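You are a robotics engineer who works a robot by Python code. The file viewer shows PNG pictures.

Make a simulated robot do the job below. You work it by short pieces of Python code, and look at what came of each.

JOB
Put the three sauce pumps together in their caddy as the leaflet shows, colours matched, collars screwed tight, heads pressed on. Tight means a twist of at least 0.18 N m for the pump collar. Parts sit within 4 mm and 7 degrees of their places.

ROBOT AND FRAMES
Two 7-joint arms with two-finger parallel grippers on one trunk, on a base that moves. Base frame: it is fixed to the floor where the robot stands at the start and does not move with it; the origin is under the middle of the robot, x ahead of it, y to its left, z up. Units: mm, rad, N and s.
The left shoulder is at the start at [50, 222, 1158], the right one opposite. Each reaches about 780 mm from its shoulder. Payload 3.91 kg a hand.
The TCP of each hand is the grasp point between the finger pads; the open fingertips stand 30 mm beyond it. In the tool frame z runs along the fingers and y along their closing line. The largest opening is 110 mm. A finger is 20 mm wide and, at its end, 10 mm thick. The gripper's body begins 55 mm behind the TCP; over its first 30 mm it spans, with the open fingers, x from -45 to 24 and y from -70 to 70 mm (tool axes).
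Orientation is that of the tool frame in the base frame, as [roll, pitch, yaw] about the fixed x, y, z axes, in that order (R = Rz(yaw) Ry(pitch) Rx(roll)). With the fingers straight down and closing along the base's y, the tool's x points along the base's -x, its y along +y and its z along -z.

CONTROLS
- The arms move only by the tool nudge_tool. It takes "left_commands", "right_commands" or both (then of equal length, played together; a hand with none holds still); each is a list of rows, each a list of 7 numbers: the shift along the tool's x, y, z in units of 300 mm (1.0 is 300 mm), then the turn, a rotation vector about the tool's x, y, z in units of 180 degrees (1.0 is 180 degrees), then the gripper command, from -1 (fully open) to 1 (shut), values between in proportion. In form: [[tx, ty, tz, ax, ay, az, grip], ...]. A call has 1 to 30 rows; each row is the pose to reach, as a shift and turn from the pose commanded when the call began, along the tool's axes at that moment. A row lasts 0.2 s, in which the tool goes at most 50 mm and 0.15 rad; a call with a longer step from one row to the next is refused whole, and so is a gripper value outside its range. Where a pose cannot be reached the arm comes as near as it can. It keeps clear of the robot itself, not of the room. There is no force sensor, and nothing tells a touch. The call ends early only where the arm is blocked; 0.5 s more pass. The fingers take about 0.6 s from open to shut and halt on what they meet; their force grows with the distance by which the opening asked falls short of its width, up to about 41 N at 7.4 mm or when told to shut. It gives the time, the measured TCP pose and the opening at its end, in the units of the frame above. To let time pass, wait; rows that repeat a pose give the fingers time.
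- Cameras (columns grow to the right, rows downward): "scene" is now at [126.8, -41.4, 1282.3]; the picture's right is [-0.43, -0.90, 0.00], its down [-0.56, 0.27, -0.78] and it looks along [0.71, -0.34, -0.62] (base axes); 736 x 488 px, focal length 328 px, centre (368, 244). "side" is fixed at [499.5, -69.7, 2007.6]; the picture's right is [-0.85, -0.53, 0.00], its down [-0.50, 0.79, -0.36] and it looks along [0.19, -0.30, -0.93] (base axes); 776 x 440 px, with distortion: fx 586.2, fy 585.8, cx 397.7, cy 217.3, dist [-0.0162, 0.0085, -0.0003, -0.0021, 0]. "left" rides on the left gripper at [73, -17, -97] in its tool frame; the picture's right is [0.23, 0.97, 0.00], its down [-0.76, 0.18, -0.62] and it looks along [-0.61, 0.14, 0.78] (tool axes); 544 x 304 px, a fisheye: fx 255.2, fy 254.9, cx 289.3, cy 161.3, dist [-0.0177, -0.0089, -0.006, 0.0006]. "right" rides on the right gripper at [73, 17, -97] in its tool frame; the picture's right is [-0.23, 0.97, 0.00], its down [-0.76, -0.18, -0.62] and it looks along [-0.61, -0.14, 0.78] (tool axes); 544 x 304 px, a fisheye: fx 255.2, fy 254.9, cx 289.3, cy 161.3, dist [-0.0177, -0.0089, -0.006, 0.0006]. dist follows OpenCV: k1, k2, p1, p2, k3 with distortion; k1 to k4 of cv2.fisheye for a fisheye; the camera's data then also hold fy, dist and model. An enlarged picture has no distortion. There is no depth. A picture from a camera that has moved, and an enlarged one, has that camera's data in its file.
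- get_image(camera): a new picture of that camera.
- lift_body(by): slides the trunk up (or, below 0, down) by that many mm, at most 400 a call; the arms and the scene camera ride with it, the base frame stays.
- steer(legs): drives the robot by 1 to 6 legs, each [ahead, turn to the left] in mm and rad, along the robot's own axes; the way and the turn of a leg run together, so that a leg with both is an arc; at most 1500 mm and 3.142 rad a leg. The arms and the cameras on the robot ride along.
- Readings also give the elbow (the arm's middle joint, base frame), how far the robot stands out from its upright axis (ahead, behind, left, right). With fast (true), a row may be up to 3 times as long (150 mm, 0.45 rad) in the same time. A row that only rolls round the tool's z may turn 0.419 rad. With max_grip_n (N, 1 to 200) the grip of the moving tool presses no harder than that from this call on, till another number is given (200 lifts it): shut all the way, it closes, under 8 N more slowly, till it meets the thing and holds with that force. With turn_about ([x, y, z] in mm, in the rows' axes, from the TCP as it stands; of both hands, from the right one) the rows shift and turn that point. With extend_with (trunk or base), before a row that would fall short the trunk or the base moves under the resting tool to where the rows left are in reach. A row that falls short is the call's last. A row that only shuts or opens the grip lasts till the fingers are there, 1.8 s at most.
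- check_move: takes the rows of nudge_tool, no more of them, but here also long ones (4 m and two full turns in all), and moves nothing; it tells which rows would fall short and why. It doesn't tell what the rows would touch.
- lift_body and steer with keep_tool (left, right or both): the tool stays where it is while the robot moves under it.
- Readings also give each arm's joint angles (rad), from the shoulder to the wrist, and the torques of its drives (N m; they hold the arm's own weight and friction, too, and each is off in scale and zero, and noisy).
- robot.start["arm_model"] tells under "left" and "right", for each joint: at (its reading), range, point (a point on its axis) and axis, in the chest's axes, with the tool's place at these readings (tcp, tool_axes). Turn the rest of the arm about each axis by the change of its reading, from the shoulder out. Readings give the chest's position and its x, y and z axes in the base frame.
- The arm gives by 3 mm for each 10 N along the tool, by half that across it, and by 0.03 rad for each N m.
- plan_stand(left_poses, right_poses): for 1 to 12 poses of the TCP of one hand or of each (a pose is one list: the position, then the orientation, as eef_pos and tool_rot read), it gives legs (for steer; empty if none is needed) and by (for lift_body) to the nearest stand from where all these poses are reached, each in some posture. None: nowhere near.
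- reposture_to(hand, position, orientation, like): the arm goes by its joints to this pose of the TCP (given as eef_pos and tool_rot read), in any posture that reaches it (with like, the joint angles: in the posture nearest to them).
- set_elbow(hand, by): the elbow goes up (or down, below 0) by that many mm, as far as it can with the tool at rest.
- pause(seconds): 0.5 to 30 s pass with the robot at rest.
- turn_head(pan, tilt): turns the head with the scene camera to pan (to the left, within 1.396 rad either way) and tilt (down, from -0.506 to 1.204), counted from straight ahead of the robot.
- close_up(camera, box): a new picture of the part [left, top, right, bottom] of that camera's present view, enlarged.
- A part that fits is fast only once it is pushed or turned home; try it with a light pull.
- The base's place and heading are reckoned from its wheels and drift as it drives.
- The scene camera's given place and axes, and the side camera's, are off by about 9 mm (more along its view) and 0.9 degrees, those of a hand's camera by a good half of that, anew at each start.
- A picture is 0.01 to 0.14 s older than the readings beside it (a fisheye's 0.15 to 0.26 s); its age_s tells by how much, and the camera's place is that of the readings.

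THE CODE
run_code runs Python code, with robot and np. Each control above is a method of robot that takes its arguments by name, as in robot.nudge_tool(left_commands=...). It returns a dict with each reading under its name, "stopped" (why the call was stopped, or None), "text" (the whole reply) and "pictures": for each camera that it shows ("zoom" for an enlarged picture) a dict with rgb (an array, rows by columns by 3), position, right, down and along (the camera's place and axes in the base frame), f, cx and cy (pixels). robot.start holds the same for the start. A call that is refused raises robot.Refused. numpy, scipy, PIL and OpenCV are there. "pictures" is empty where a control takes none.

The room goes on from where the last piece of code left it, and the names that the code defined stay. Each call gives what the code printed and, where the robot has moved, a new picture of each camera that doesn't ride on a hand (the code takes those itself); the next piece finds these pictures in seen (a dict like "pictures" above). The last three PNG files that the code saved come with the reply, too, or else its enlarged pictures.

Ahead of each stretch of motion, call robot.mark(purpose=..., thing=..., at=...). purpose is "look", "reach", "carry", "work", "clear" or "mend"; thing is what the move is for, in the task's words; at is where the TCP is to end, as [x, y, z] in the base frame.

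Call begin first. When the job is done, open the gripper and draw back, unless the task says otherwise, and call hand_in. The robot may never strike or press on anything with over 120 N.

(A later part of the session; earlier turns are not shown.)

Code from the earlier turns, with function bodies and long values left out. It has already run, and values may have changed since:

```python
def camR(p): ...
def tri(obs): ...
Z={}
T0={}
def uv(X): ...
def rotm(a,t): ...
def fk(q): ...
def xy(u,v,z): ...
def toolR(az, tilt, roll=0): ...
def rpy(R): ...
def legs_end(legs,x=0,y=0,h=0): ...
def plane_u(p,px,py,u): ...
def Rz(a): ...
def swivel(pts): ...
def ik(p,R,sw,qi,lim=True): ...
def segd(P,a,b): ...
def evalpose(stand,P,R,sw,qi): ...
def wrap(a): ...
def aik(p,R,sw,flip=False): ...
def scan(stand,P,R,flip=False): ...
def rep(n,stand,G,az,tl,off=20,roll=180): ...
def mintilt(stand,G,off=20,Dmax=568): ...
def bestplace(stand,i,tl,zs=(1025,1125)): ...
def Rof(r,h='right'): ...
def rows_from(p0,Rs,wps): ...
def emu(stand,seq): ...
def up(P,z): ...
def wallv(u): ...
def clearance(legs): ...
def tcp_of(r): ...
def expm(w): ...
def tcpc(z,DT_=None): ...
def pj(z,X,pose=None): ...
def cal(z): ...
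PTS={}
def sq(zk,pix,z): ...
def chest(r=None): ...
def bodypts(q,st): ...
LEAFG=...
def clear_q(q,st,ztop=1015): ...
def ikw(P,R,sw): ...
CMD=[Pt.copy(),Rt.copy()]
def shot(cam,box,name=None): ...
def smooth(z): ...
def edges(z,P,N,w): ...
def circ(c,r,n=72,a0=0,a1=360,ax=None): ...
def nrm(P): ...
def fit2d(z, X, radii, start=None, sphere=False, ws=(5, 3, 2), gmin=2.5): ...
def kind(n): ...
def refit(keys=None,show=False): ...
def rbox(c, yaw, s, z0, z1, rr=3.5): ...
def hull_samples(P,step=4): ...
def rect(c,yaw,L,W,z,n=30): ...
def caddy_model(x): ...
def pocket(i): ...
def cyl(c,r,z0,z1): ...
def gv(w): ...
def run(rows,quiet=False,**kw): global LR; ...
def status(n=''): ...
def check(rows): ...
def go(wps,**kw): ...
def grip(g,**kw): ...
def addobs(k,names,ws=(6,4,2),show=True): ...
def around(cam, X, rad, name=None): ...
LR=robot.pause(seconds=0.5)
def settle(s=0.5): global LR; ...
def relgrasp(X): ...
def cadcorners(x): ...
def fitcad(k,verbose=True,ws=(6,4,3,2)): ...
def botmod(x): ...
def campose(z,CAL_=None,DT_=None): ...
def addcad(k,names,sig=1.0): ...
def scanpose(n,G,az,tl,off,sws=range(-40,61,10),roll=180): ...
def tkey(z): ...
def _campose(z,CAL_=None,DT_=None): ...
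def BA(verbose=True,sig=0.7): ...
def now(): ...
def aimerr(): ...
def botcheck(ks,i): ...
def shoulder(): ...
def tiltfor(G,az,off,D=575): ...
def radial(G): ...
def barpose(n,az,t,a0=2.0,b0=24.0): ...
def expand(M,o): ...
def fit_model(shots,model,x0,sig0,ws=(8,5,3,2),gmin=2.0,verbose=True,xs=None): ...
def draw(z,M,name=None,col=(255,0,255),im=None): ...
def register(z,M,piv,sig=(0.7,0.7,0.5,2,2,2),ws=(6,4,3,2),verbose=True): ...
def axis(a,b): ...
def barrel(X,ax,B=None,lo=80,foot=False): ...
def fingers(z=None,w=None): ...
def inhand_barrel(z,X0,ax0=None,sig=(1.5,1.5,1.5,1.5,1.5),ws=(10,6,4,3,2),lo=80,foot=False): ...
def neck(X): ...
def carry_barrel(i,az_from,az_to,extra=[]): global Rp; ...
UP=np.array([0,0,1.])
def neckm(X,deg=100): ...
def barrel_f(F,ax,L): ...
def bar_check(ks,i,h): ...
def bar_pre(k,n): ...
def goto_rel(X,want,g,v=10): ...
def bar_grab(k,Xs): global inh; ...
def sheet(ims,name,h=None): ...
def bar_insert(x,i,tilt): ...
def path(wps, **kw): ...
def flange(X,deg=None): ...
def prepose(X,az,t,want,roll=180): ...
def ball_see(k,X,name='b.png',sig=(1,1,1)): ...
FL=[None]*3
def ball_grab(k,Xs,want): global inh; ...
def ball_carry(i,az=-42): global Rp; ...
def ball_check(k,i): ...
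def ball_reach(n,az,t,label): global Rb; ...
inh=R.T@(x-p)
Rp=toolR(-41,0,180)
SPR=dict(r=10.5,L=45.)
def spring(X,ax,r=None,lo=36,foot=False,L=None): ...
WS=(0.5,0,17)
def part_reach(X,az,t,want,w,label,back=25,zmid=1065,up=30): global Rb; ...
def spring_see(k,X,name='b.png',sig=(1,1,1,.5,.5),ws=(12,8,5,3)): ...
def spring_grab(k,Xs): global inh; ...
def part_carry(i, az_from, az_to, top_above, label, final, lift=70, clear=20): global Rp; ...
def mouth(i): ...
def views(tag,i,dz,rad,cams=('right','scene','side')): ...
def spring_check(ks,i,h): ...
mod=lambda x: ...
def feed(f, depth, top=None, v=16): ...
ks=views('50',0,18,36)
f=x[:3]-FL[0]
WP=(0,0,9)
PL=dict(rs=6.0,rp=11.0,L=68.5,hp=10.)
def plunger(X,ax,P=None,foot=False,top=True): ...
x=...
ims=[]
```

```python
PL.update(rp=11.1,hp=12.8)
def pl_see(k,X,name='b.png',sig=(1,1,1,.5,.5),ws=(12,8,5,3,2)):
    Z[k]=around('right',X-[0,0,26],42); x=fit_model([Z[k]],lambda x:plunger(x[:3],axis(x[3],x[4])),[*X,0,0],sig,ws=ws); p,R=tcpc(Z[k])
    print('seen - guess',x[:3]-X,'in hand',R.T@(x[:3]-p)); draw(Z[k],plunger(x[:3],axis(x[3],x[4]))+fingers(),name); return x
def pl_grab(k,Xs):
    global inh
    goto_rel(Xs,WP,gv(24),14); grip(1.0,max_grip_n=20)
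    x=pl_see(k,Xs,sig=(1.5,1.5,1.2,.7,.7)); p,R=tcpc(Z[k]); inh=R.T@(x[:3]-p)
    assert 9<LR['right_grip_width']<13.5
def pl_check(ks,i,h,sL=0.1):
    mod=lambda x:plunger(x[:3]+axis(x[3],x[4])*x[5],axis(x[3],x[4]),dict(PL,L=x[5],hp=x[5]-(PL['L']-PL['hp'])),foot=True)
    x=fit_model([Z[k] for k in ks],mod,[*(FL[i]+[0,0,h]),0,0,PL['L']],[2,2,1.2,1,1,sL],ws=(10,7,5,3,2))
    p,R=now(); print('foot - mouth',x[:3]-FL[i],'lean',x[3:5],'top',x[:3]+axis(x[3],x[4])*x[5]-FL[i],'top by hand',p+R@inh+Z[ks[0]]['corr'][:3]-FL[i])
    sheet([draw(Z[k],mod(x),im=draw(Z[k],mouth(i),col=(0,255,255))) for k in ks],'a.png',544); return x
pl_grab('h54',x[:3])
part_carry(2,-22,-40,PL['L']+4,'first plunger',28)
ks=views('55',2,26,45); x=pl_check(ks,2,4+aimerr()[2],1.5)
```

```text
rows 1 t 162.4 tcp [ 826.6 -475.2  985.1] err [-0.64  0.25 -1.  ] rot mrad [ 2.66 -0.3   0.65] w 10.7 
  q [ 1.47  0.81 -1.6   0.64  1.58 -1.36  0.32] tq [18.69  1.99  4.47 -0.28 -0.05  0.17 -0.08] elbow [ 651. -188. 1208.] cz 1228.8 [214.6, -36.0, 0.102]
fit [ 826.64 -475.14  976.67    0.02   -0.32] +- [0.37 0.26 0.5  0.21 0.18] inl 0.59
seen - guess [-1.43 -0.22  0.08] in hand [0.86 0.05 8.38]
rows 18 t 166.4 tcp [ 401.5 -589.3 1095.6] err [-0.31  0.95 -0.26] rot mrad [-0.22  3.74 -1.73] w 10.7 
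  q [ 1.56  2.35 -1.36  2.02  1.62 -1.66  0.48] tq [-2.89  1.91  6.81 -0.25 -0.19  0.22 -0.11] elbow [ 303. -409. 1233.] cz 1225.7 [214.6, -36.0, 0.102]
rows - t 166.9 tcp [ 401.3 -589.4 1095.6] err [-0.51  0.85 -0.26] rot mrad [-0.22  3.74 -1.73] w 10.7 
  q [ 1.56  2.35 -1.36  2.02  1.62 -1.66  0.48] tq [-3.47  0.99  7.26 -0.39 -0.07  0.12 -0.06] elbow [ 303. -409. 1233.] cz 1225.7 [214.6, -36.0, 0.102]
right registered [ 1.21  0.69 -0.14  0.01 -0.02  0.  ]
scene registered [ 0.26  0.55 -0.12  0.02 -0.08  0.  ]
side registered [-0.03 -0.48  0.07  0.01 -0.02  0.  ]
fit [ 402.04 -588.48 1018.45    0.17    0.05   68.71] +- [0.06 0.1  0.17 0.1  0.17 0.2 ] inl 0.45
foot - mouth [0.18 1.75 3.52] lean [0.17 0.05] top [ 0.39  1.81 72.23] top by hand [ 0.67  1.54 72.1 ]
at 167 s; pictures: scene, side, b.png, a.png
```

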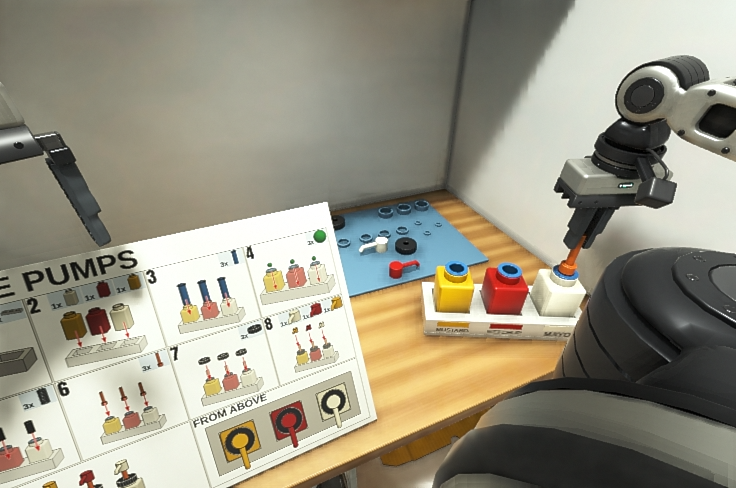

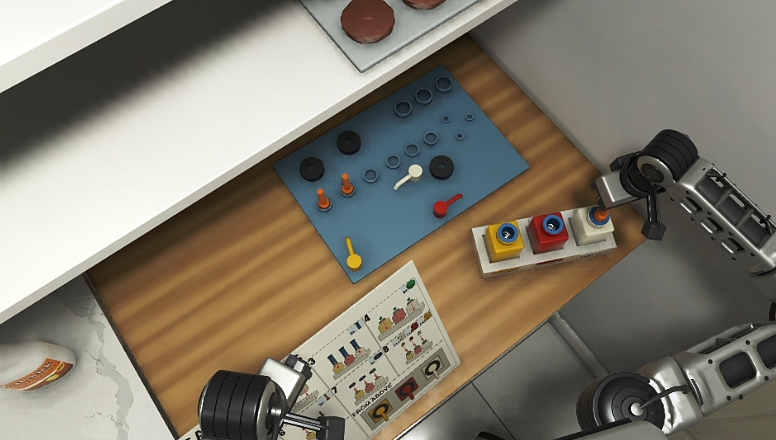

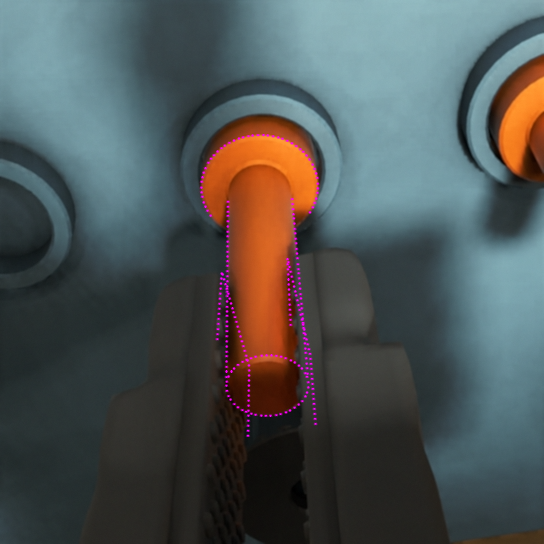

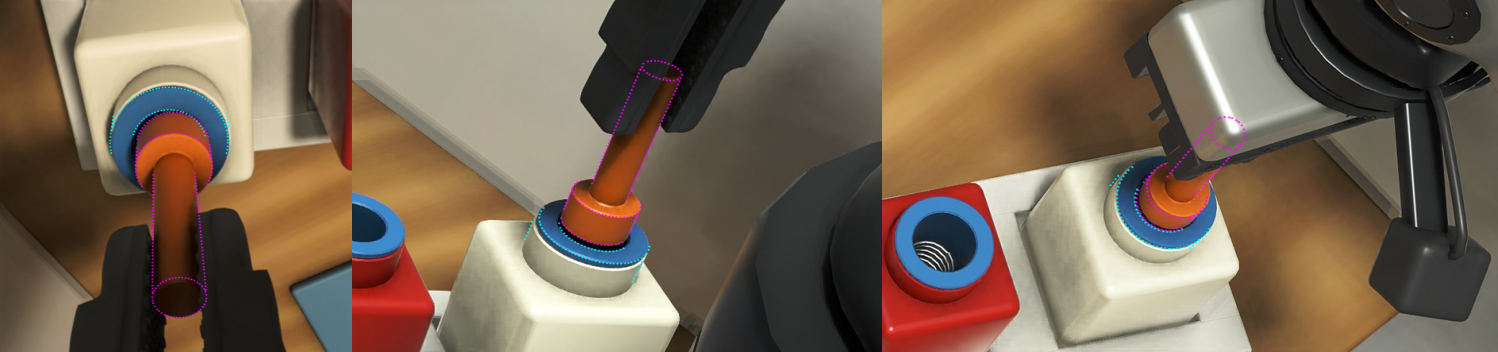

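```python
PL['L']=68.7; PL['hp']=13.0
go([(CMD[0]+[-0.2,-1.5,-1.7],Rp,1.0,6)],quiet=True); settle()
ks=views('56',2,26,45); x=pl_check(ks,2,1.7)
```

```text
rows - t 167.9 tcp [ 402.  -591.6 1094.1] err [ 0.39  0.15 -0.06] rot mrad [-0.22  3.74 -1.73] w 10.7 
  q [ 1.56  2.35 -1.37  2.02  1.61 -1.66  0.47] tq [-3.58  0.93  7.28 -0.14 -0.06  0.14 -0.07] elbow [ 301. -410. 1231.] cz 1225.7 [214.6, -36.0, 0.102]
right registered [ 0.42  1.54 -0.19  0.02 -0.03  0.  ]
scene registered [ 0.27  0.58 -0.08  0.02 -0.07  0.  ]
side registered [-0.09 -0.52  0.07  0.01 -0.01  0.  ]
fit [ 402.06 -589.89 1016.38    0.34   -0.25   68.7 ] +- [0.06 0.1  0.13 0.1  0.15 0.09] inl 0.43
foot - mouth [0.21 0.34 1.45] lean [ 0.34 -0.25] top [ 0.62  0.04 70.14] top by hand [ 0.58  0.19 70.55]
at 168 s; pictures: scene, side, a.png
```

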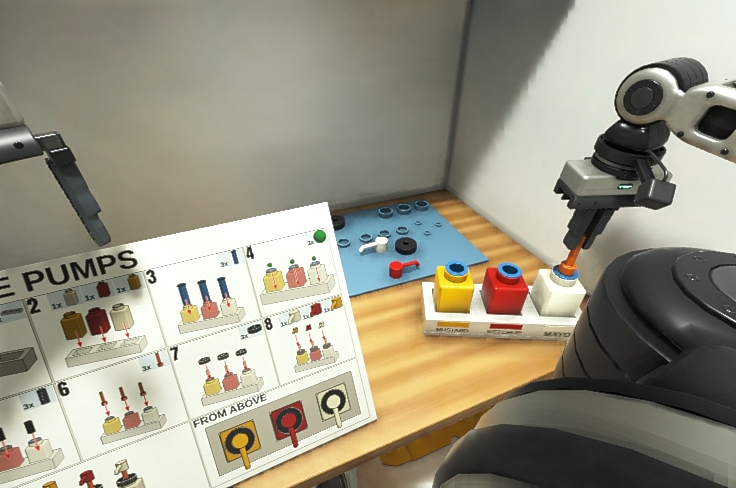

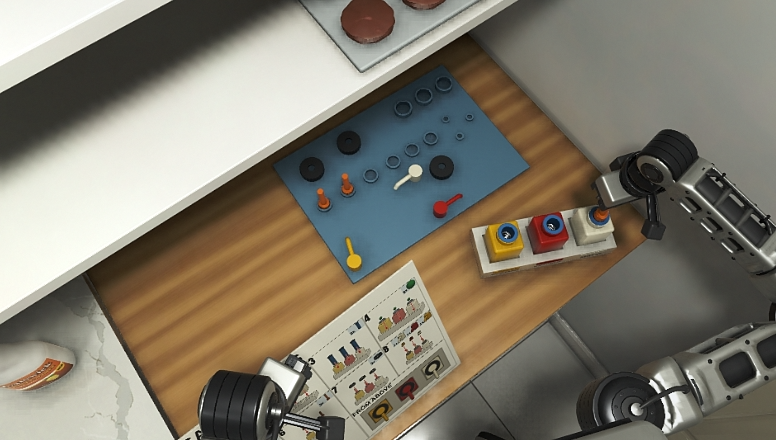

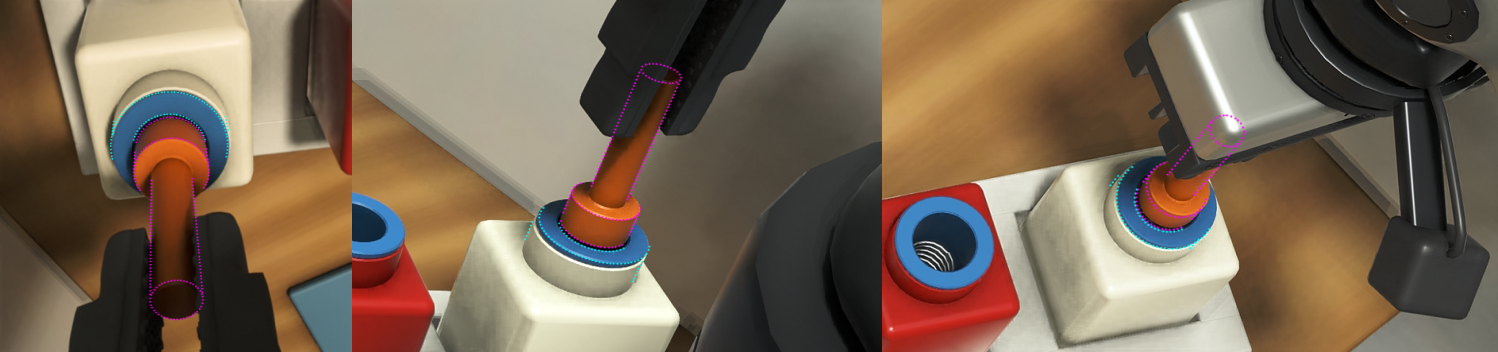

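```python
def pl_feed(f):
    p0=CMD[0].copy(); go([(p0+[-f[0],-f[1],-f[2]-3],CMD[1],1.0,4),(p0+[-f[0],-f[1],-f[2]-23.3],CMD[1],1.0,12)],amax=7,blend=1.5)
def stem(X,ax,lo=38): return [('curve',circ(X,6.0,ax=ax)),('cyl',X-ax*2,X-ax*lo,6.0)]
def stem_see(tag,i,cams=('right','scene','side'),h=44.7,name='a.png'):
    ks=views(tag,i,22,40,cams); x=fit_model([Z[k] for k in ks],lambda x:stem(x[:3],axis(x[3],x[4])),[*(FL[i]+[0,0,h]),0,0],[2,2,2,3,3],ws=(12,8,5,3,2))
    print('stem top - mouth',x[:3]-FL[i],'lean',x[3:]); sheet([draw(Z[k],stem(x[:3],axis(x[3],x[4])),im=draw(Z[k],mouth(i),col=(0,255,255))) for k in ks],name,544); return x
pl_feed((x[:3]-FL[2])*[.7,.7,1])
Z['h57']=around('right',FL[2]+[0,0,15],40,'b.png')
```

```text
rows 5 t 169.3 tcp [ 401.2 -592.5 1068.3] err [-0.26 -0.51 -1.11] rot mrad [-0.22  3.74 -1.73] w 10.7 
  q [ 1.57  2.36 -1.45  2.03  1.57 -1.58  0.47] tq [-3.21  1.93  7.17 -0.14 -0.09  0.09 -0.09] elbow [ 299. -408. 1228.] cz 1225.7 [214.6, -36.0, 0.102]
at 169 s; pictures: scene, side, b.png
```

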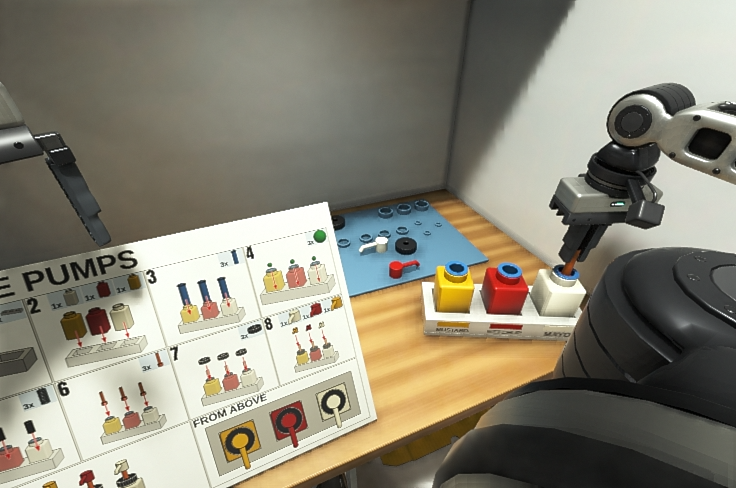

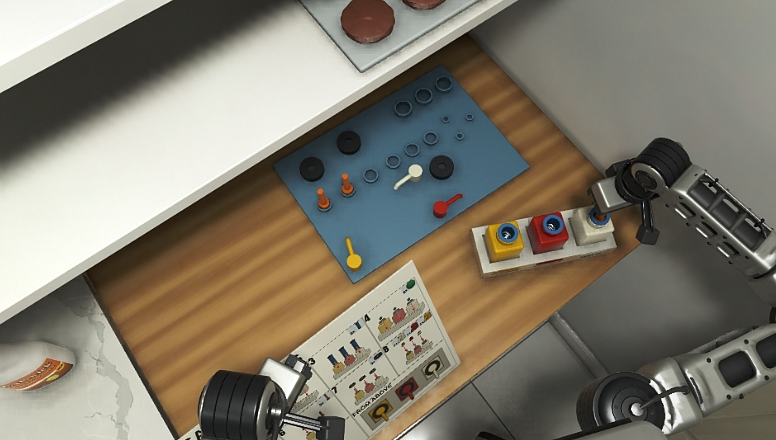

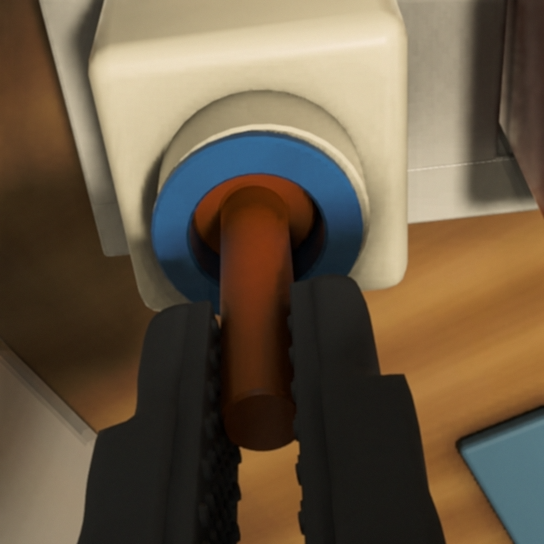

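```python
robot.mark(purpose='clear',thing='first plunger',at=[float(a) for a in CMD[0]+[0,0,55]])
grip(gv(24),quiet=True)
x=stem_see('58',2,name='c.png')
part_reach(PTS['pl2'],-17,7,WP,24,'second plunger',back=30,zmid=1085,up=58)
x=pl_see('h59',PTS['pl2']+[.7,0,.5]); assert np.linalg.norm(x[:3]-PTS['pl2'])<3.5
pl_grab('h60',x[:3])
part_carry(1,-17,-30,PL['L']+3.5,'second plunger',27)
ks=views('61',1,26,45); x=pl_check(ks,1,3.5+aimerr()[2])
```

```text
right registered [1.06 0.57 0.14 0.   0.02 0.  ]
scene registered [ 0.43  0.34 -0.47 -0.01  0.04 -0.  ]
side registered [ 0.63  0.33 -0.02  0.01  0.    0.  ]
fit [ 401.58 -591.23 1060.51    0.04    0.11] +- [0.11 0.19 0.18 0.3  0.46] inl 0.38
stem top - mouth [-0.28 -0.99 45.58] lean [0.04 0.11]
rows 17 t 173.7 tcp [ 843.8 -423.5 1014. ] err [-0.62 -0.9  -1.17] rot mrad [ 0.03 -1.92  3.19] w 23.7 
  q [ 1.42  0.75 -1.3   0.73  1.33 -1.49  0.36] tq [19.52  3.68  4.84  2.02 -0.12  0.24 -0.03] elbow [ 655. -169. 1199.] cz 1228.2 [214.6, -36.0, 0.102]
rows - t 174.2 tcp [ 843.6 -423.6 1014.2] err [-0.82 -1.   -0.97] rot mrad [-0.55 -3.83  3.19] w 23.7 
  q [ 1.42  0.75 -1.3   0.73  1.33 -1.49  0.36] tq [19.77  3.57  4.85  2.02 -0.05  0.18 -0.06] elbow [ 655. -170. 1201.] cz 1228.2 [214.6, -36.0, 0.102]
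fit [ 848.9  -424.42  975.8    -0.03    0.1 ] +- [0.34 0.18 0.52 0.18 0.13] inl 0.76
seen - guess [-0.77 -0.43 -1.16] in hand [-0.44  0.73 38.76]
rows 1 t 176.2 tcp [ 847.8 -422.7  985.6] err [-0.84  0.39 -0.1 ] rot mrad [ 0.03 -1.92  3.19] w 10.8 
  q [ 1.37  0.71 -1.29  0.66  1.32 -1.43  0.33] tq [19.9   3.48  4.42  1.78 -0.05  0.17 -0.06] elbow [ 657. -161. 1187.] cz 1228.2 [214.6, -36.0, 0.102]
fit [ 849.36 -423.61  976.25   -0.19   -0.3 ] +- [0.5  0.29 0.57 0.29 0.21] inl 0.42
seen - guess [0.46 0.81 0.44] in hand [-0.59 -0.42  9.5 ]
rows 17 t 180.0 tcp [ 464.7 -530.5 1097.4] err [ 0.31 -0.48  0.92] rot mrad [2.09 2.46 2.08] w 10.9 
  q [ 1.57  2.17 -1.36  2.14  1.62 -1.64  0.6 ] tq [-1.36  1.76  6.5  -0.04 -0.2   0.25 -0.04] elbow [ 358. -418. 1236.] cz 1230.3 [214.6, -36.0, 0.102]
rows - t 180.5 tcp [ 464.6 -530.4 1097.3] err [ 0.21 -0.38  0.82] rot mrad [2.09 2.46 2.08] w 10.9 
  q [ 1.57  2.17 -1.37  2.15  1.61 -1.64  0.6 ] tq [-0.73  1.05  6.98 -0.51 -0.08  0.14 -0.07] elbow [ 358. -418. 1236.] cz 1230.3 [214.6, -36.0, 0.102]
right registered [ 0.19  1.07 -0.3   0.01 -0.02  0.  ]
scene registered [ 0.03 -0.08  0.07 -0.02  0.07 -0.  ]
side registered [ 0.05 -0.36  0.01  0.    0.01 -0.  ]
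fit [ 465.83 -530.2  1019.08    0.29   -0.     68.7 ] +- [0.06 0.08 0.17 0.12 0.15 0.09] inl 0.40
foot - mouth [0.14 1.06 4.16] lean [ 0.29 -0.  ] top [ 0.49  1.06 72.85] top by hand [ 0.38  0.72 72.72]
at 181 s; pictures: scene, side, c.png, b.png, a.png
```

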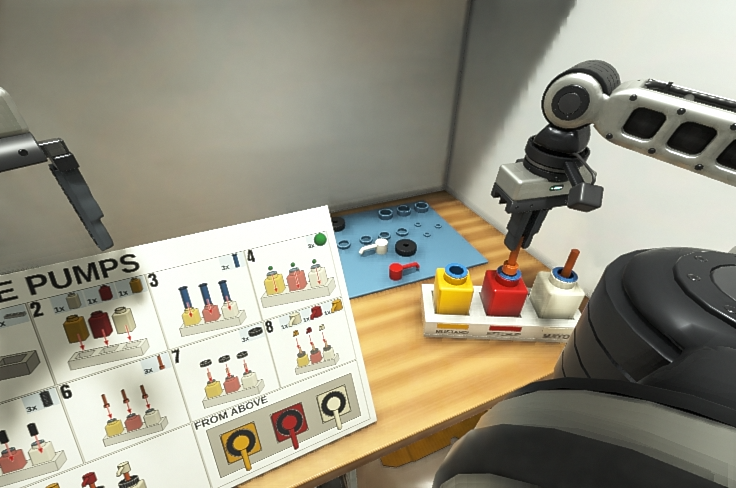

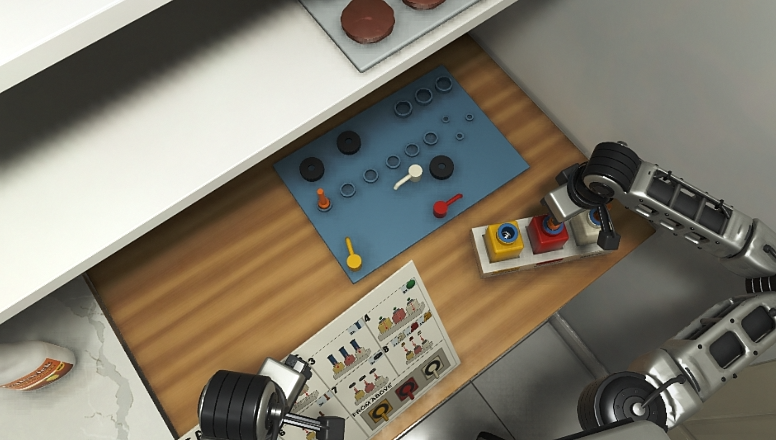

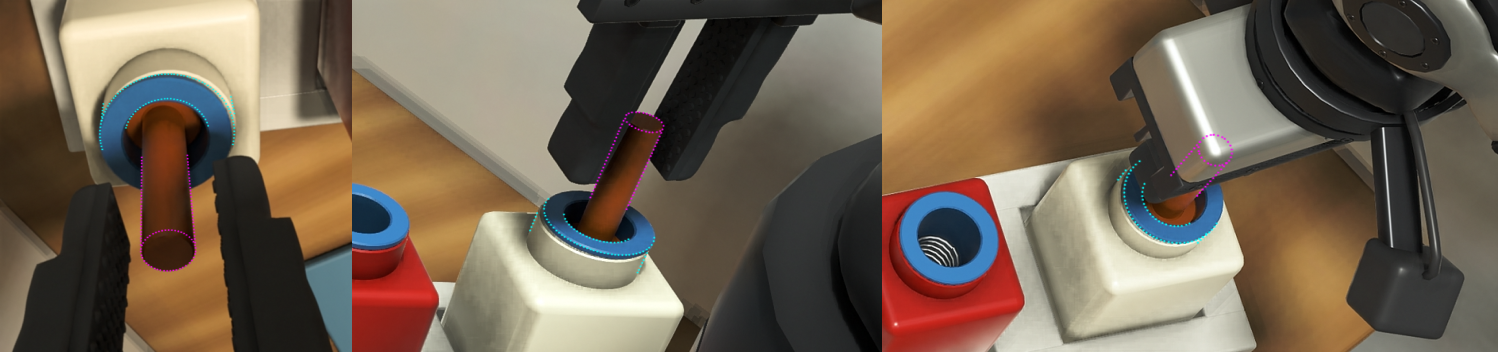

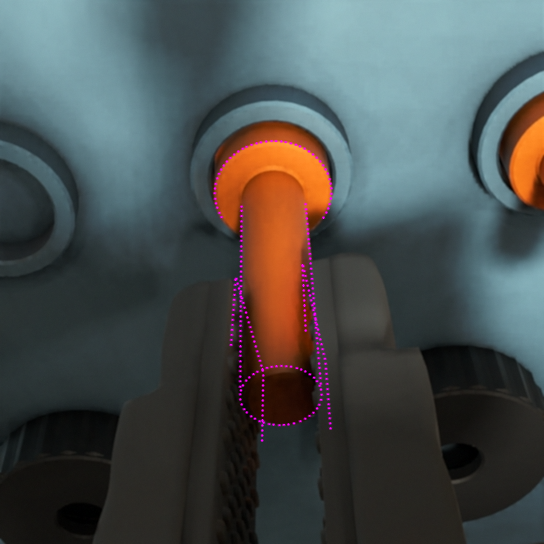

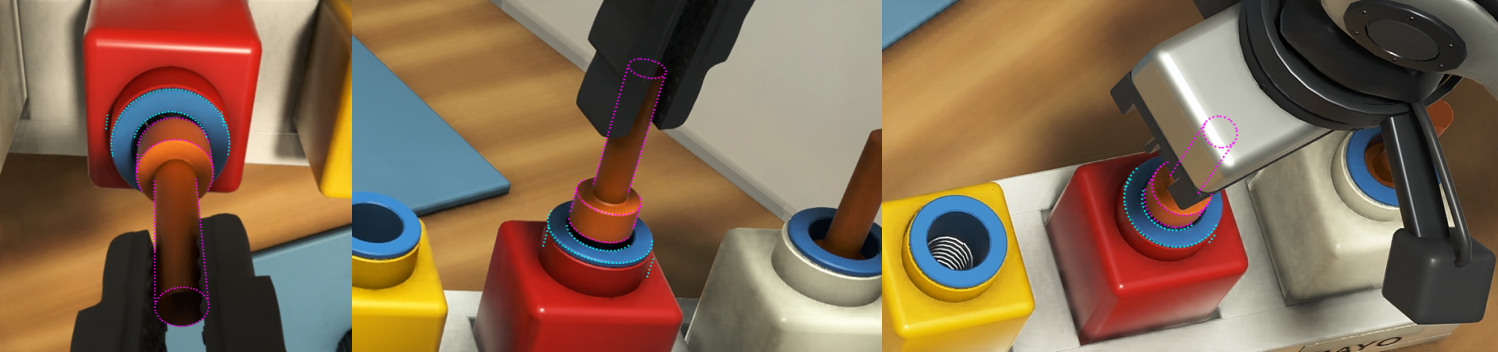

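```python
def pl_finish(tag,i,x):
    f=x[:3]-FL[i]
    for it in range(2):
        if np.linalg.norm(f[:2])<0.55: break
        go([(CMD[0]+[-f[0]*.9,-f[1]*.9,-max(f[2]-1.7,0)],CMD[1],1.0,6)],quiet=True); settle()
        ks=views(tag,i,26,45); x=pl_check(ks,i,1.7); f=x[:3]-FL[i]
    assert np.linalg.norm(f[:2])<0.8
    pl_feed(f*[.7,.7,1]+[0,0,-0.6])
pl_finish('62',1,x)
Z['h63']=around('right',FL[1]+[0,0,15],40,'b.png')
for n,G,az,t,off in [('pl1',PTS['pl1'],-12,9,9),('col1',PTS['col1']-[0,0,8],-14,28,22),('col2',PTS['col2']-[0,0,8],-22,28,22),('yhead',PTS['yhead']-[0,0,10],-23,0,20)]: scanpose(n,G,az,t,off,sws=(-30,-15,0,15))
```

```text
rows - t 181.7 tcp [ 464.3 -529.8 1095.3] err [0.04 1.18 1.28] rot mrad [0.57 2.18 3.93] w 10.9 
  q [ 1.57  2.17 -1.38  2.14  1.61 -1.63  0.59] tq [-0.58  1.63  6.91 -0.41 -0.08  0.15 -0.07] elbow [ 357. -418. 1235.] cz 1230.3 [214.6, -36.0, 0.102]
right registered [-0.14 -0.45 -0.1  -0.01  0.   -0.  ]
scene registered [ 0.05 -0.09  0.04 -0.01  0.06 -0.  ]
side registered [ 0.05 -0.35  0.02  0.    0.01 -0.  ]
fit [ 465.4  -531.47 1016.03    0.84   -0.32   68.73] +- [0.06 0.09 0.17 0.13 0.14 0.09] inl 0.39
foot - mouth [-0.28 -0.21  1.11] lean [ 0.84 -0.32] top [ 0.73 -0.6  69.83] top by hand [-0.24 -0.22 70.92]
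rows 5 t 182.9 tcp [ 465.2 -531.  1071.8] err [ 0.74 -0.17  1.59] rot mrad [0.57 2.18 3.93] w 10.9 
  q [ 1.55  2.19 -1.45  2.15  1.57 -1.55  0.59] tq [-1.22  2.01  6.81  0.21 -0.15  0.25 -0.03] elbow [ 353. -415. 1239.] cz 1230.3 [214.6, -36.0, 0.102]
pl1 -12 9 -30 [ 1.27  0.56 -0.93  0.63  1.   -1.48  0.29] m 0.53 [322.  23. 240.  82.] D 569
pl1 -12 9 -15 [ 1.36  0.6  -1.23  0.63  1.24 -1.41  0.32] m 0.60 [315.  31. 238. 100.] D 569
pl1 -12 9 0 [ 1.45  0.61 -1.53  0.63  1.49 -1.33  0.34] m 0.60 [313.  37. 220. 114.] D 569
pl1 -12 9 15 [ 1.55  0.61 -1.84  0.63  1.74 -1.24  0.34] m 0.60 [315.  42. 203. 117.] D 569
col1 -14 28 -30 [ 1.25  0.46 -0.93  0.27  0.96 -0.94  0.13] m 0.24 [351.   3. 266.  48.] D 586
col1 -14 28 -15 [ 1.29  0.48 -1.21  0.27  1.21 -0.9   0.15] m 0.24 [349.   5. 261.  48.] D 586
col1 -14 28 0 [ 1.32  0.49 -1.48  0.27  1.46 -0.87  0.17] m 0.24 [348.   6. 256.  49.] D 586
col1 -14 28 15 [ 1.36  0.48 -1.76  0.27  1.72 -0.83  0.16] m 0.24 [349.   7. 251.  50.] D 586
col2 -22 28 -30 [ 1.24  0.57 -0.89  0.22  0.98 -0.92  0.1 ] m 0.18 [303.  34. 261.  48.] D 586
col2 -22 28 -15 [ 1.27  0.59 -1.16  0.22  1.23 -0.89  0.12] m 0.18 [303.  36. 258.  49.] D 586
col2 -22 28 0 [ 1.31  0.6  -1.44  0.22  1.49 -0.87  0.12] m 0.18 [303.  37. 255.  49.] D 586
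col2 -22 28 15 [ 1.34  0.6  -1.72  0.22  1.75 -0.84  0.12] m 0.18 [303.  37. 252.  50.] D 586
yhead -23 0 -30 [ 0.88  0.74 -0.77  1.39  1.03 -1.73  0.9 ] m 0.27 [250.  23. 280.  13.] D 476
yhead -23 0 -15 [ 1.07  0.84 -1.11  1.39  1.24 -1.58  0.97] m 0.43 [236.  23. 280.  54.] D 476
yhead -23 0 0 [ 1.32  0.88 -1.5   1.39  1.44 -1.41  1.01] m 0.59 [232.  23. 246.  77.] D 476
yhead -23 0 15 [ 1.57  0.86 -1.9   1.39  1.63 -1.24  1.02] m 0.66 [240.  23. 204.  83.] D 476
at 183 s; pictures: scene, side, a.png, b.png
```

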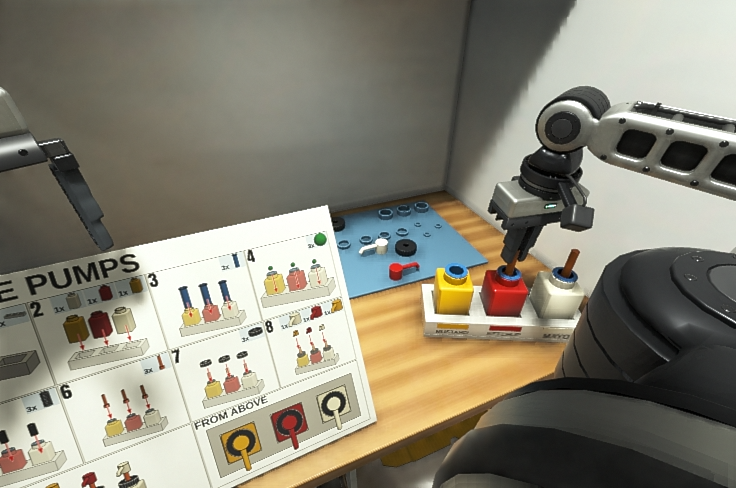

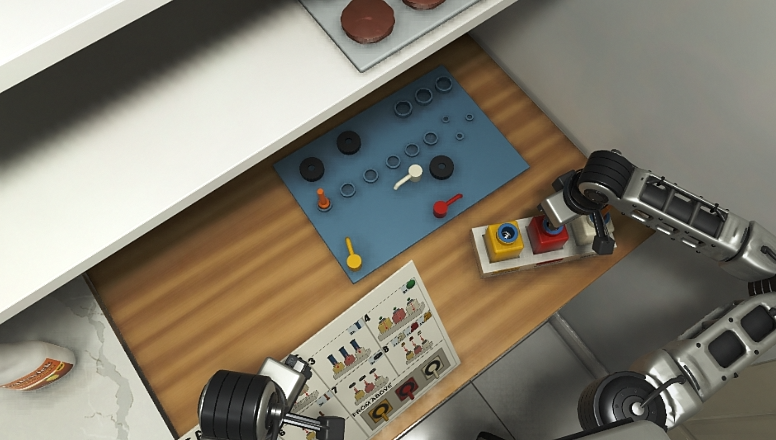

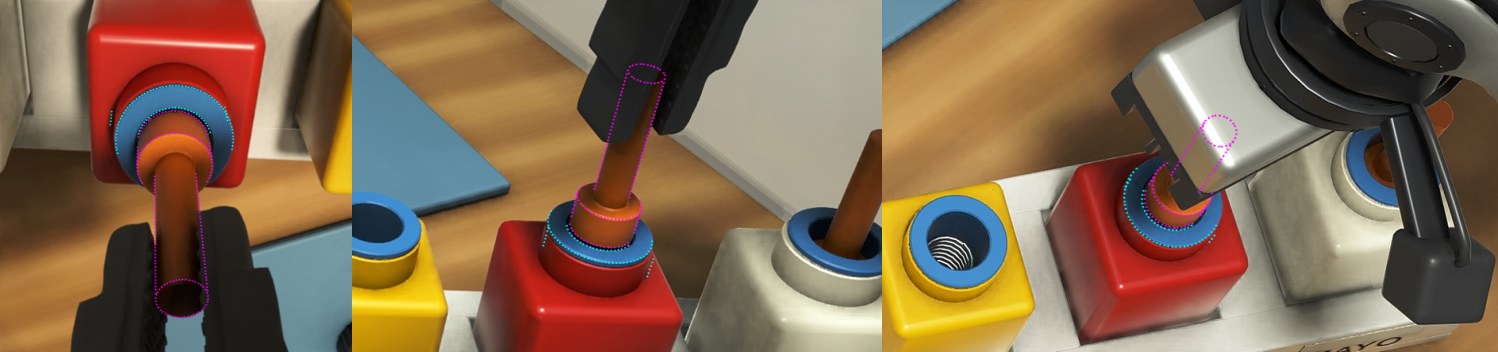

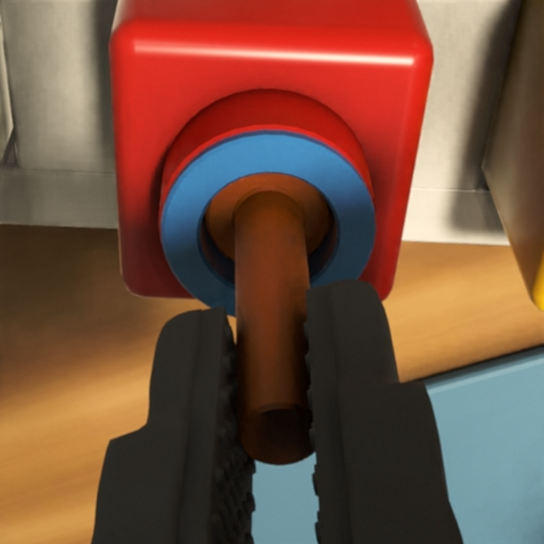

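```python
Z['s64']=around('scene',T0['leafTR'],40,'a.png'); Z['d64']=around('side',T0['leafTR'],60,'b.png')
```

```text
at 183 s; pictures: a.png, b.png
```

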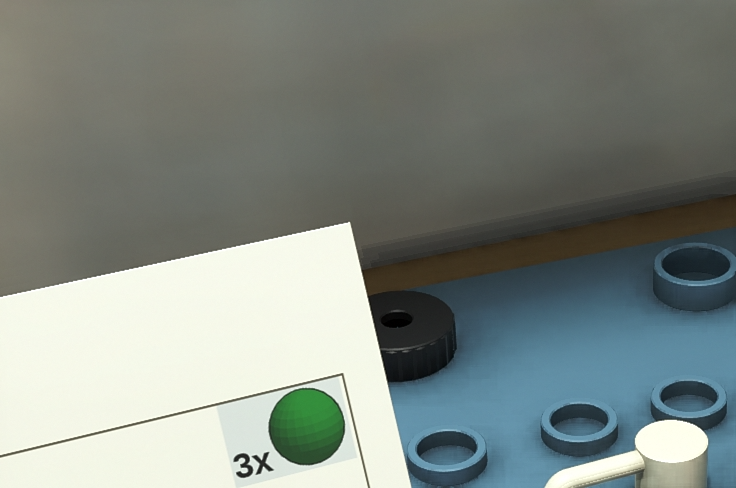

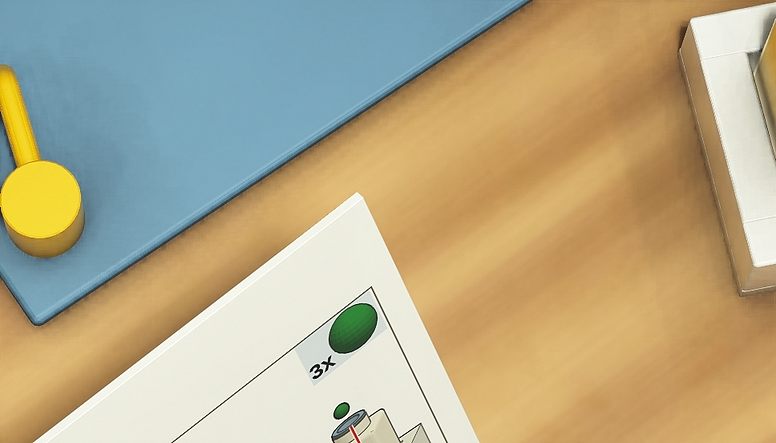

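```python
LT,e=tri([(cal(Z['s64']),351,223),(cal(Z['d64']),362,197)]); print(LT,uv(LT),e,T0['leafTR']+[8,-3,-4])
LEAFG=LEAFG+(LT-(T0['leafTR']+[8,-3,-4]))
for n,G,az,t,off in [('pl1',PTS['pl1'],-5,16,9),('col1',PTS['col1']-[0,0,8],-5,38,22),('col1',PTS['col1']-[0,0,8],5,42,22),('col2',PTS['col2']-[0,0,8],-20,34,22)]: scanpose(n,G,az,t,off,sws=(-20,0))
robot.mark(purpose='clear',thing='second plunger',at=[float(a) for a in CMD[0]+[0,0,55]])
grip(gv(24),quiet=True)
x=stem_see('64',1,name='c.png')
WP=(-1.5,0,9)
part_reach(PTS['pl1'],-5,16,WP,24,'third plunger',back=30,zmid=1085,up=58)
print(clear_q(np.array(LR['right_joint angles']),chest()))
x=pl_see('h65',PTS['pl1']+[.7,0,.7]); assert np.linalg.norm(x[:3]-PTS['pl1'])<3.5
```

```text
[ 623.07 -299.15 1163.73] [ 690.64  -27.1  1163.73] [0.1, 0.1] [ 622.39 -300.43 1158.78]
pl1 -5 16 -20 [ 1.24  0.71 -1.08  0.88  1.12 -1.35  0.3 ] m 0.66 [278.  50. 245.  79.] D 546
pl1 -5 16 0 [ 1.43  0.75 -1.52  0.88  1.43 -1.2   0.35] m 0.80 [273.  58. 225. 109.] D 546
col1 -5 38 -20 [ 1.08  0.69 -1.01  0.72  1.04 -0.79  0.19] m 0.68 [277.  69. 296.  26.] D 563
col1 -5 38 0 [ 1.23  0.73 -1.43  0.72  1.31 -0.67  0.26] m 0.68 [273.  70. 268.  30.] D 563
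col1 5 42 -20 [ 1.04  0.73 -0.97  0.72  1.23 -0.7  -0.13] m 0.69 [263.  85. 303.  17.] D 562
col1 5 42 0 [ 1.19  0.78 -1.4   0.72  1.53 -0.57 -0.09] m 0.69 [258.  86. 274.  22.] D 562
col2 -20 34 -20 [ 1.1   0.75 -0.97  0.61  1.   -0.87  0.3 ] m 0.57 [261.  89. 287.  35.] D 571
col2 -20 34 0 [ 1.23  0.79 -1.4   0.61  1.29 -0.77  0.37] m 0.57 [256.  95. 264.  38.] D 571
right registered [-0.55  0.64 -0.21 -0.01 -0.01  0.  ]
scene registered [ 0.41 -0.27  0.01  0.    0.    0.  ]
side registered [ 0.23 -0.67  0.04  0.    0.02 -0.  ]
fit [ 465.95 -531.99 1060.25    0.22   -0.67] +- [0.15 0.14 0.21 0.38 0.43] inl 0.39
stem top - mouth [ 0.27 -0.73 45.33] lean [ 0.22 -0.67]
rows 16 t 187.0 tcp [ 858.8 -371.9 1013.5] err [-0.01 -0.35 -0.01] rot mrad [ 0.5  -0.79 -2.16] w 23.8 
  q [ 1.38  0.8  -1.31  0.99  1.29 -1.34  0.38] tq [19.03  3.71  6.4   1.96 -0.2   0.42 -0.03] elbow [ 649. -183. 1191.] cz 1228.2 [214.6, -36.0, 0.102]
rows - t 187.5 tcp [ 858.6 -372.  1013.7] err [-0.21 -0.45  0.19] rot mrad [ 2.5   0.03 -1.61] w 23.8 
  q [ 1.38  0.8  -1.31  0.99  1.29 -1.34  0.38] tq [19.67  3.77  6.28  1.76 -0.12  0.31 -0.06] elbow [ 649. -183. 1191.] cz 1228.2 [214.6, -36.0, 0.102]
[257.92  63.59 215.85 108.47]
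fit [ 871.74 -371.96  976.9     0.03   -0.1 ] +- [0.47 0.13 0.5  0.23 0.12] inl 0.64
seen - guess [ 0.08  0.65 -0.24] in hand [-2.44  1.11 38.98]
at 188 s; pictures: scene, side, c.png, b.png
```

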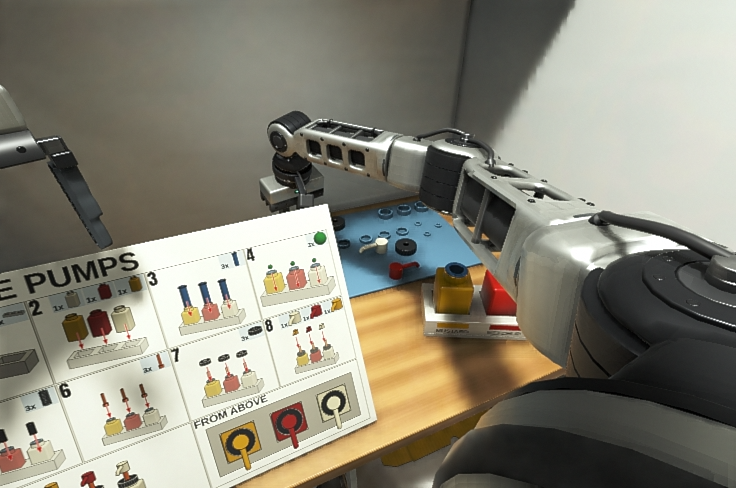

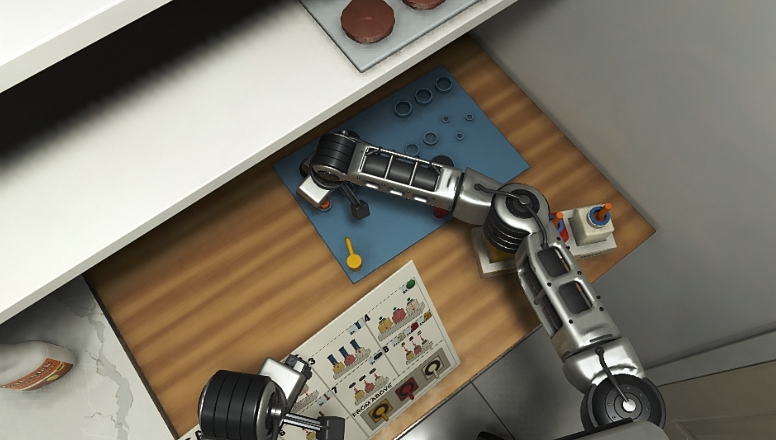

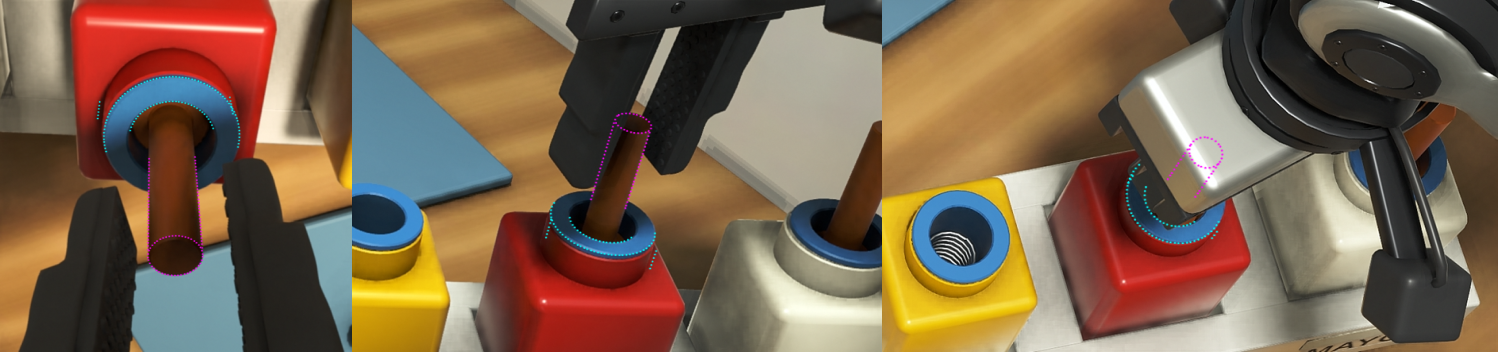

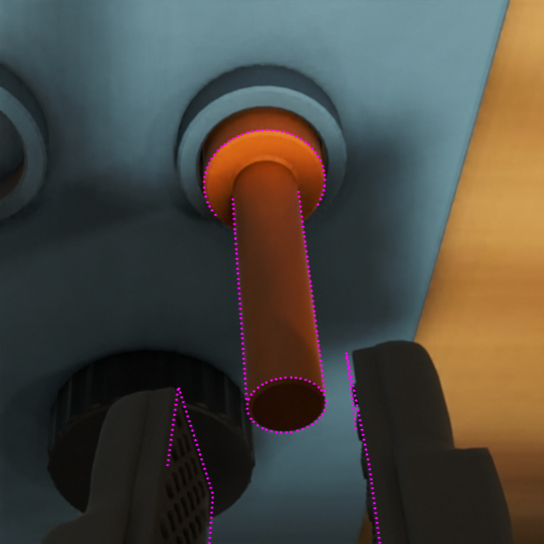

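```python
pl_grab('h66',x[:3])
part_carry(0,-5,-8,PL['L']+3.5,'third plunger',27)
ks=views('67',0,26,45); x=pl_check(ks,0,3.5+aimerr()[2])
```

```text
rows 1 t 189.9 tcp [ 868.9 -371.3  985. ] err [ 0.87 -0.12  0.04] rot mrad [ 0.68  1.2  -1.16] w 10.8 
  q [ 1.34  0.74 -1.31  0.89  1.28 -1.28  0.34] tq [19.84  3.2   5.87  1.64 -0.12  0.34 -0.08] elbow [ 654. -173. 1179.] cz 1228.2 [214.6, -36.0, 0.102]
fit [ 872.32 -371.52  976.84    0.09    0.32] +- [0.52 0.18 0.43 0.3  0.17] inl 0.57
seen - guess [ 0.58  0.44 -0.06] in hand [-1.05  0.08  8.79]
rows 16 t 193.5 tcp [ 522.7 -472.2 1096.3] err [-0.19  0.74  0.74] rot mrad [-0.94 -2.64  4.87] w 10.8 
  q [ 1.53  2.06 -1.36  2.26  1.58 -1.44  0.45] tq [ 0.49  2.06  6.3  -0.19 -0.28  0.42 -0.03] elbow [ 391. -417. 1240.] cz 1230.5 [214.6, -36.0, 0.102]
rows - t 194.0 tcp [ 522.7 -471.9 1096.1] err [-0.19  1.04  0.54] rot mrad [-1.22 -4.62  0.87] w 10.8 
  q [ 1.53  2.06 -1.36  2.26  1.58 -1.44  0.45] tq [ 1.43  1.2   6.78 -0.63 -0.16  0.31 -0.07] elbow [ 391. -417. 1240.] cz 1230.5 [214.6, -36.0, 0.102]
right registered [-0.57 -0.91  0.04  0.01  0.01  0.  ]
scene registered [-0.3   0.21 -0.1   0.04 -0.06  0.  ]
side registered [ 0.02 -0.36 -0.05 -0.   -0.05 -0.  ]
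fit [ 525.72 -473.58 1019.61   -0.36    0.53   68.7 ] +- [0.09 0.07 0.17 0.19 0.13 0.1 ] inl 0.32
foot - mouth [-0.58 -0.23  4.41] lean [-0.36  0.53] top [-1.01  0.4  73.11] top by hand [-0.72  0.12 72.8 ]
at 194 s; pictures: scene, side, b.png, a.png
```

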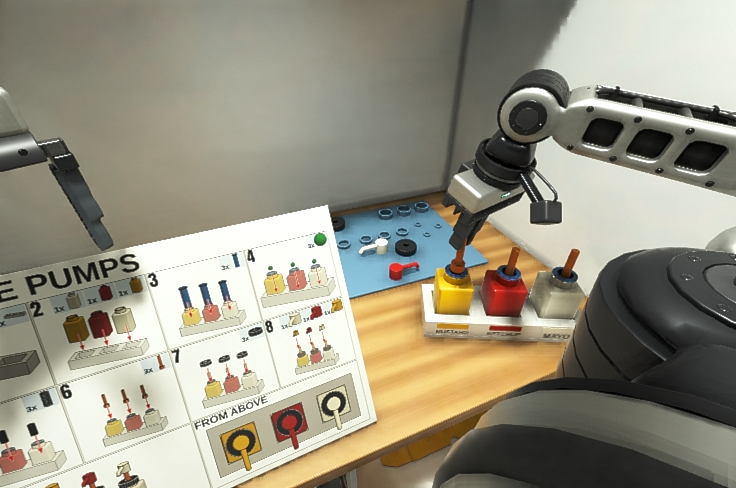

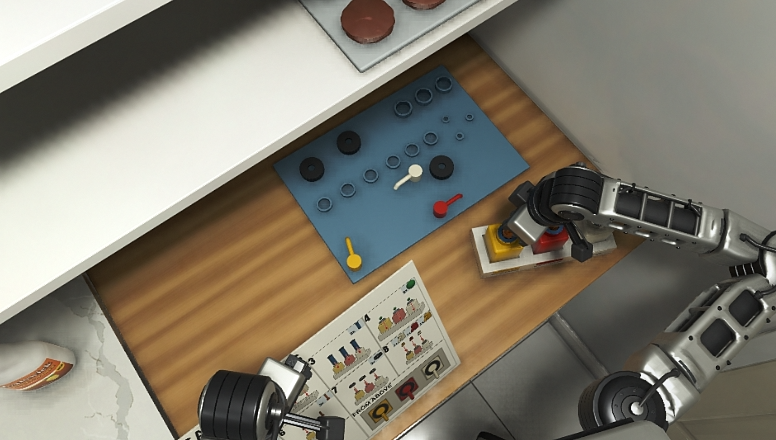

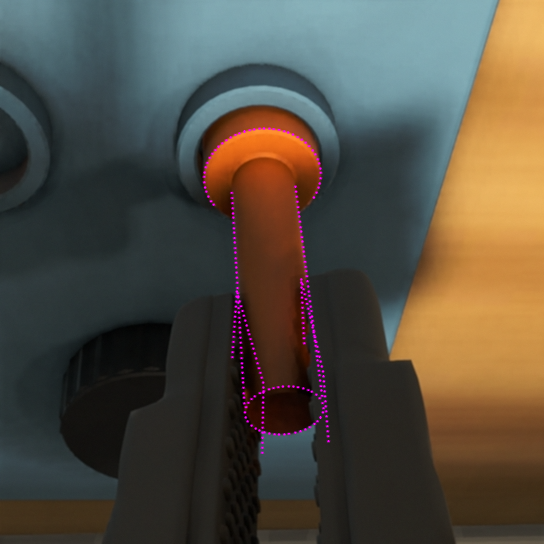

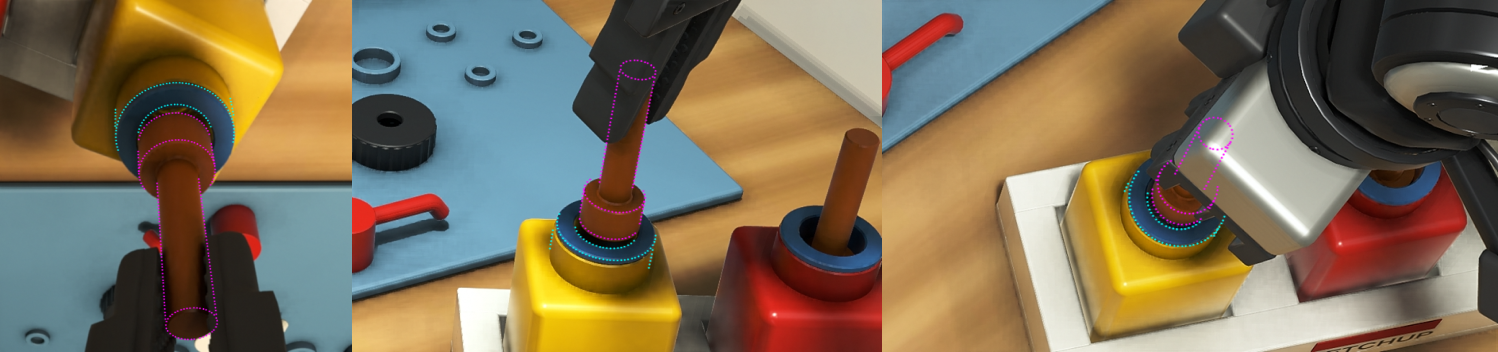

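```python
pl_finish('68',0,x)
Z['h69']=around('right',FL[0]+[0,0,15],40,'b.png')
Z['s69']=around('scene',PTS['collar'],35,'c.png')
```

```text
rows - t 195.2 tcp [ 523.5 -472.9 1091.9] err [ 0.09 -0.17 -0.95] rot mrad [-0.94 -2.64  2.87] w 10.8 
  q [ 1.53  2.06 -1.37  2.26  1.57 -1.43  0.46] tq [ 1.4   2.23  6.8  -0.55 -0.15  0.32 -0.07] elbow [ 391. -417. 1240.] cz 1230.5 [214.6, -36.0, 0.102]
right registered [-0.26  0.31 -0.17 -0.02  0.   -0.  ]
scene registered [ 0.05 -0.04 -0.29  0.02 -0.06  0.  ]
side registered [ 0.09 -0.61 -0.04 -0.   -0.02 -0.  ]
fit [ 526.56 -473.15 1014.84    0.42   -0.7    68.71] +- [0.09 0.08 0.14 0.16 0.15 0.09] inl 0.35
foot - mouth [ 0.26  0.2  -0.37] lean [ 0.42 -0.7 ] top [ 0.76 -0.64 68.34] top by hand [ 0.37  0.35 68.38]
rows 4 t 196.2 tcp [ 523.9 -473.  1069.2] err [ 0.67 -0.13 -1.31] rot mrad [-0.95 -2.64 -2.13] w 10.8 
  q [ 1.5   2.07 -1.44  2.27  1.52 -1.35  0.46] tq [ 0.87  1.48  6.85  0.02 -0.22  0.35 -0.04] elbow [ 388. -415. 1243.] cz 1230.5 [214.6, -36.0, 0.102]
at 196 s; pictures: scene, side, a.png, b.png, c.png
```

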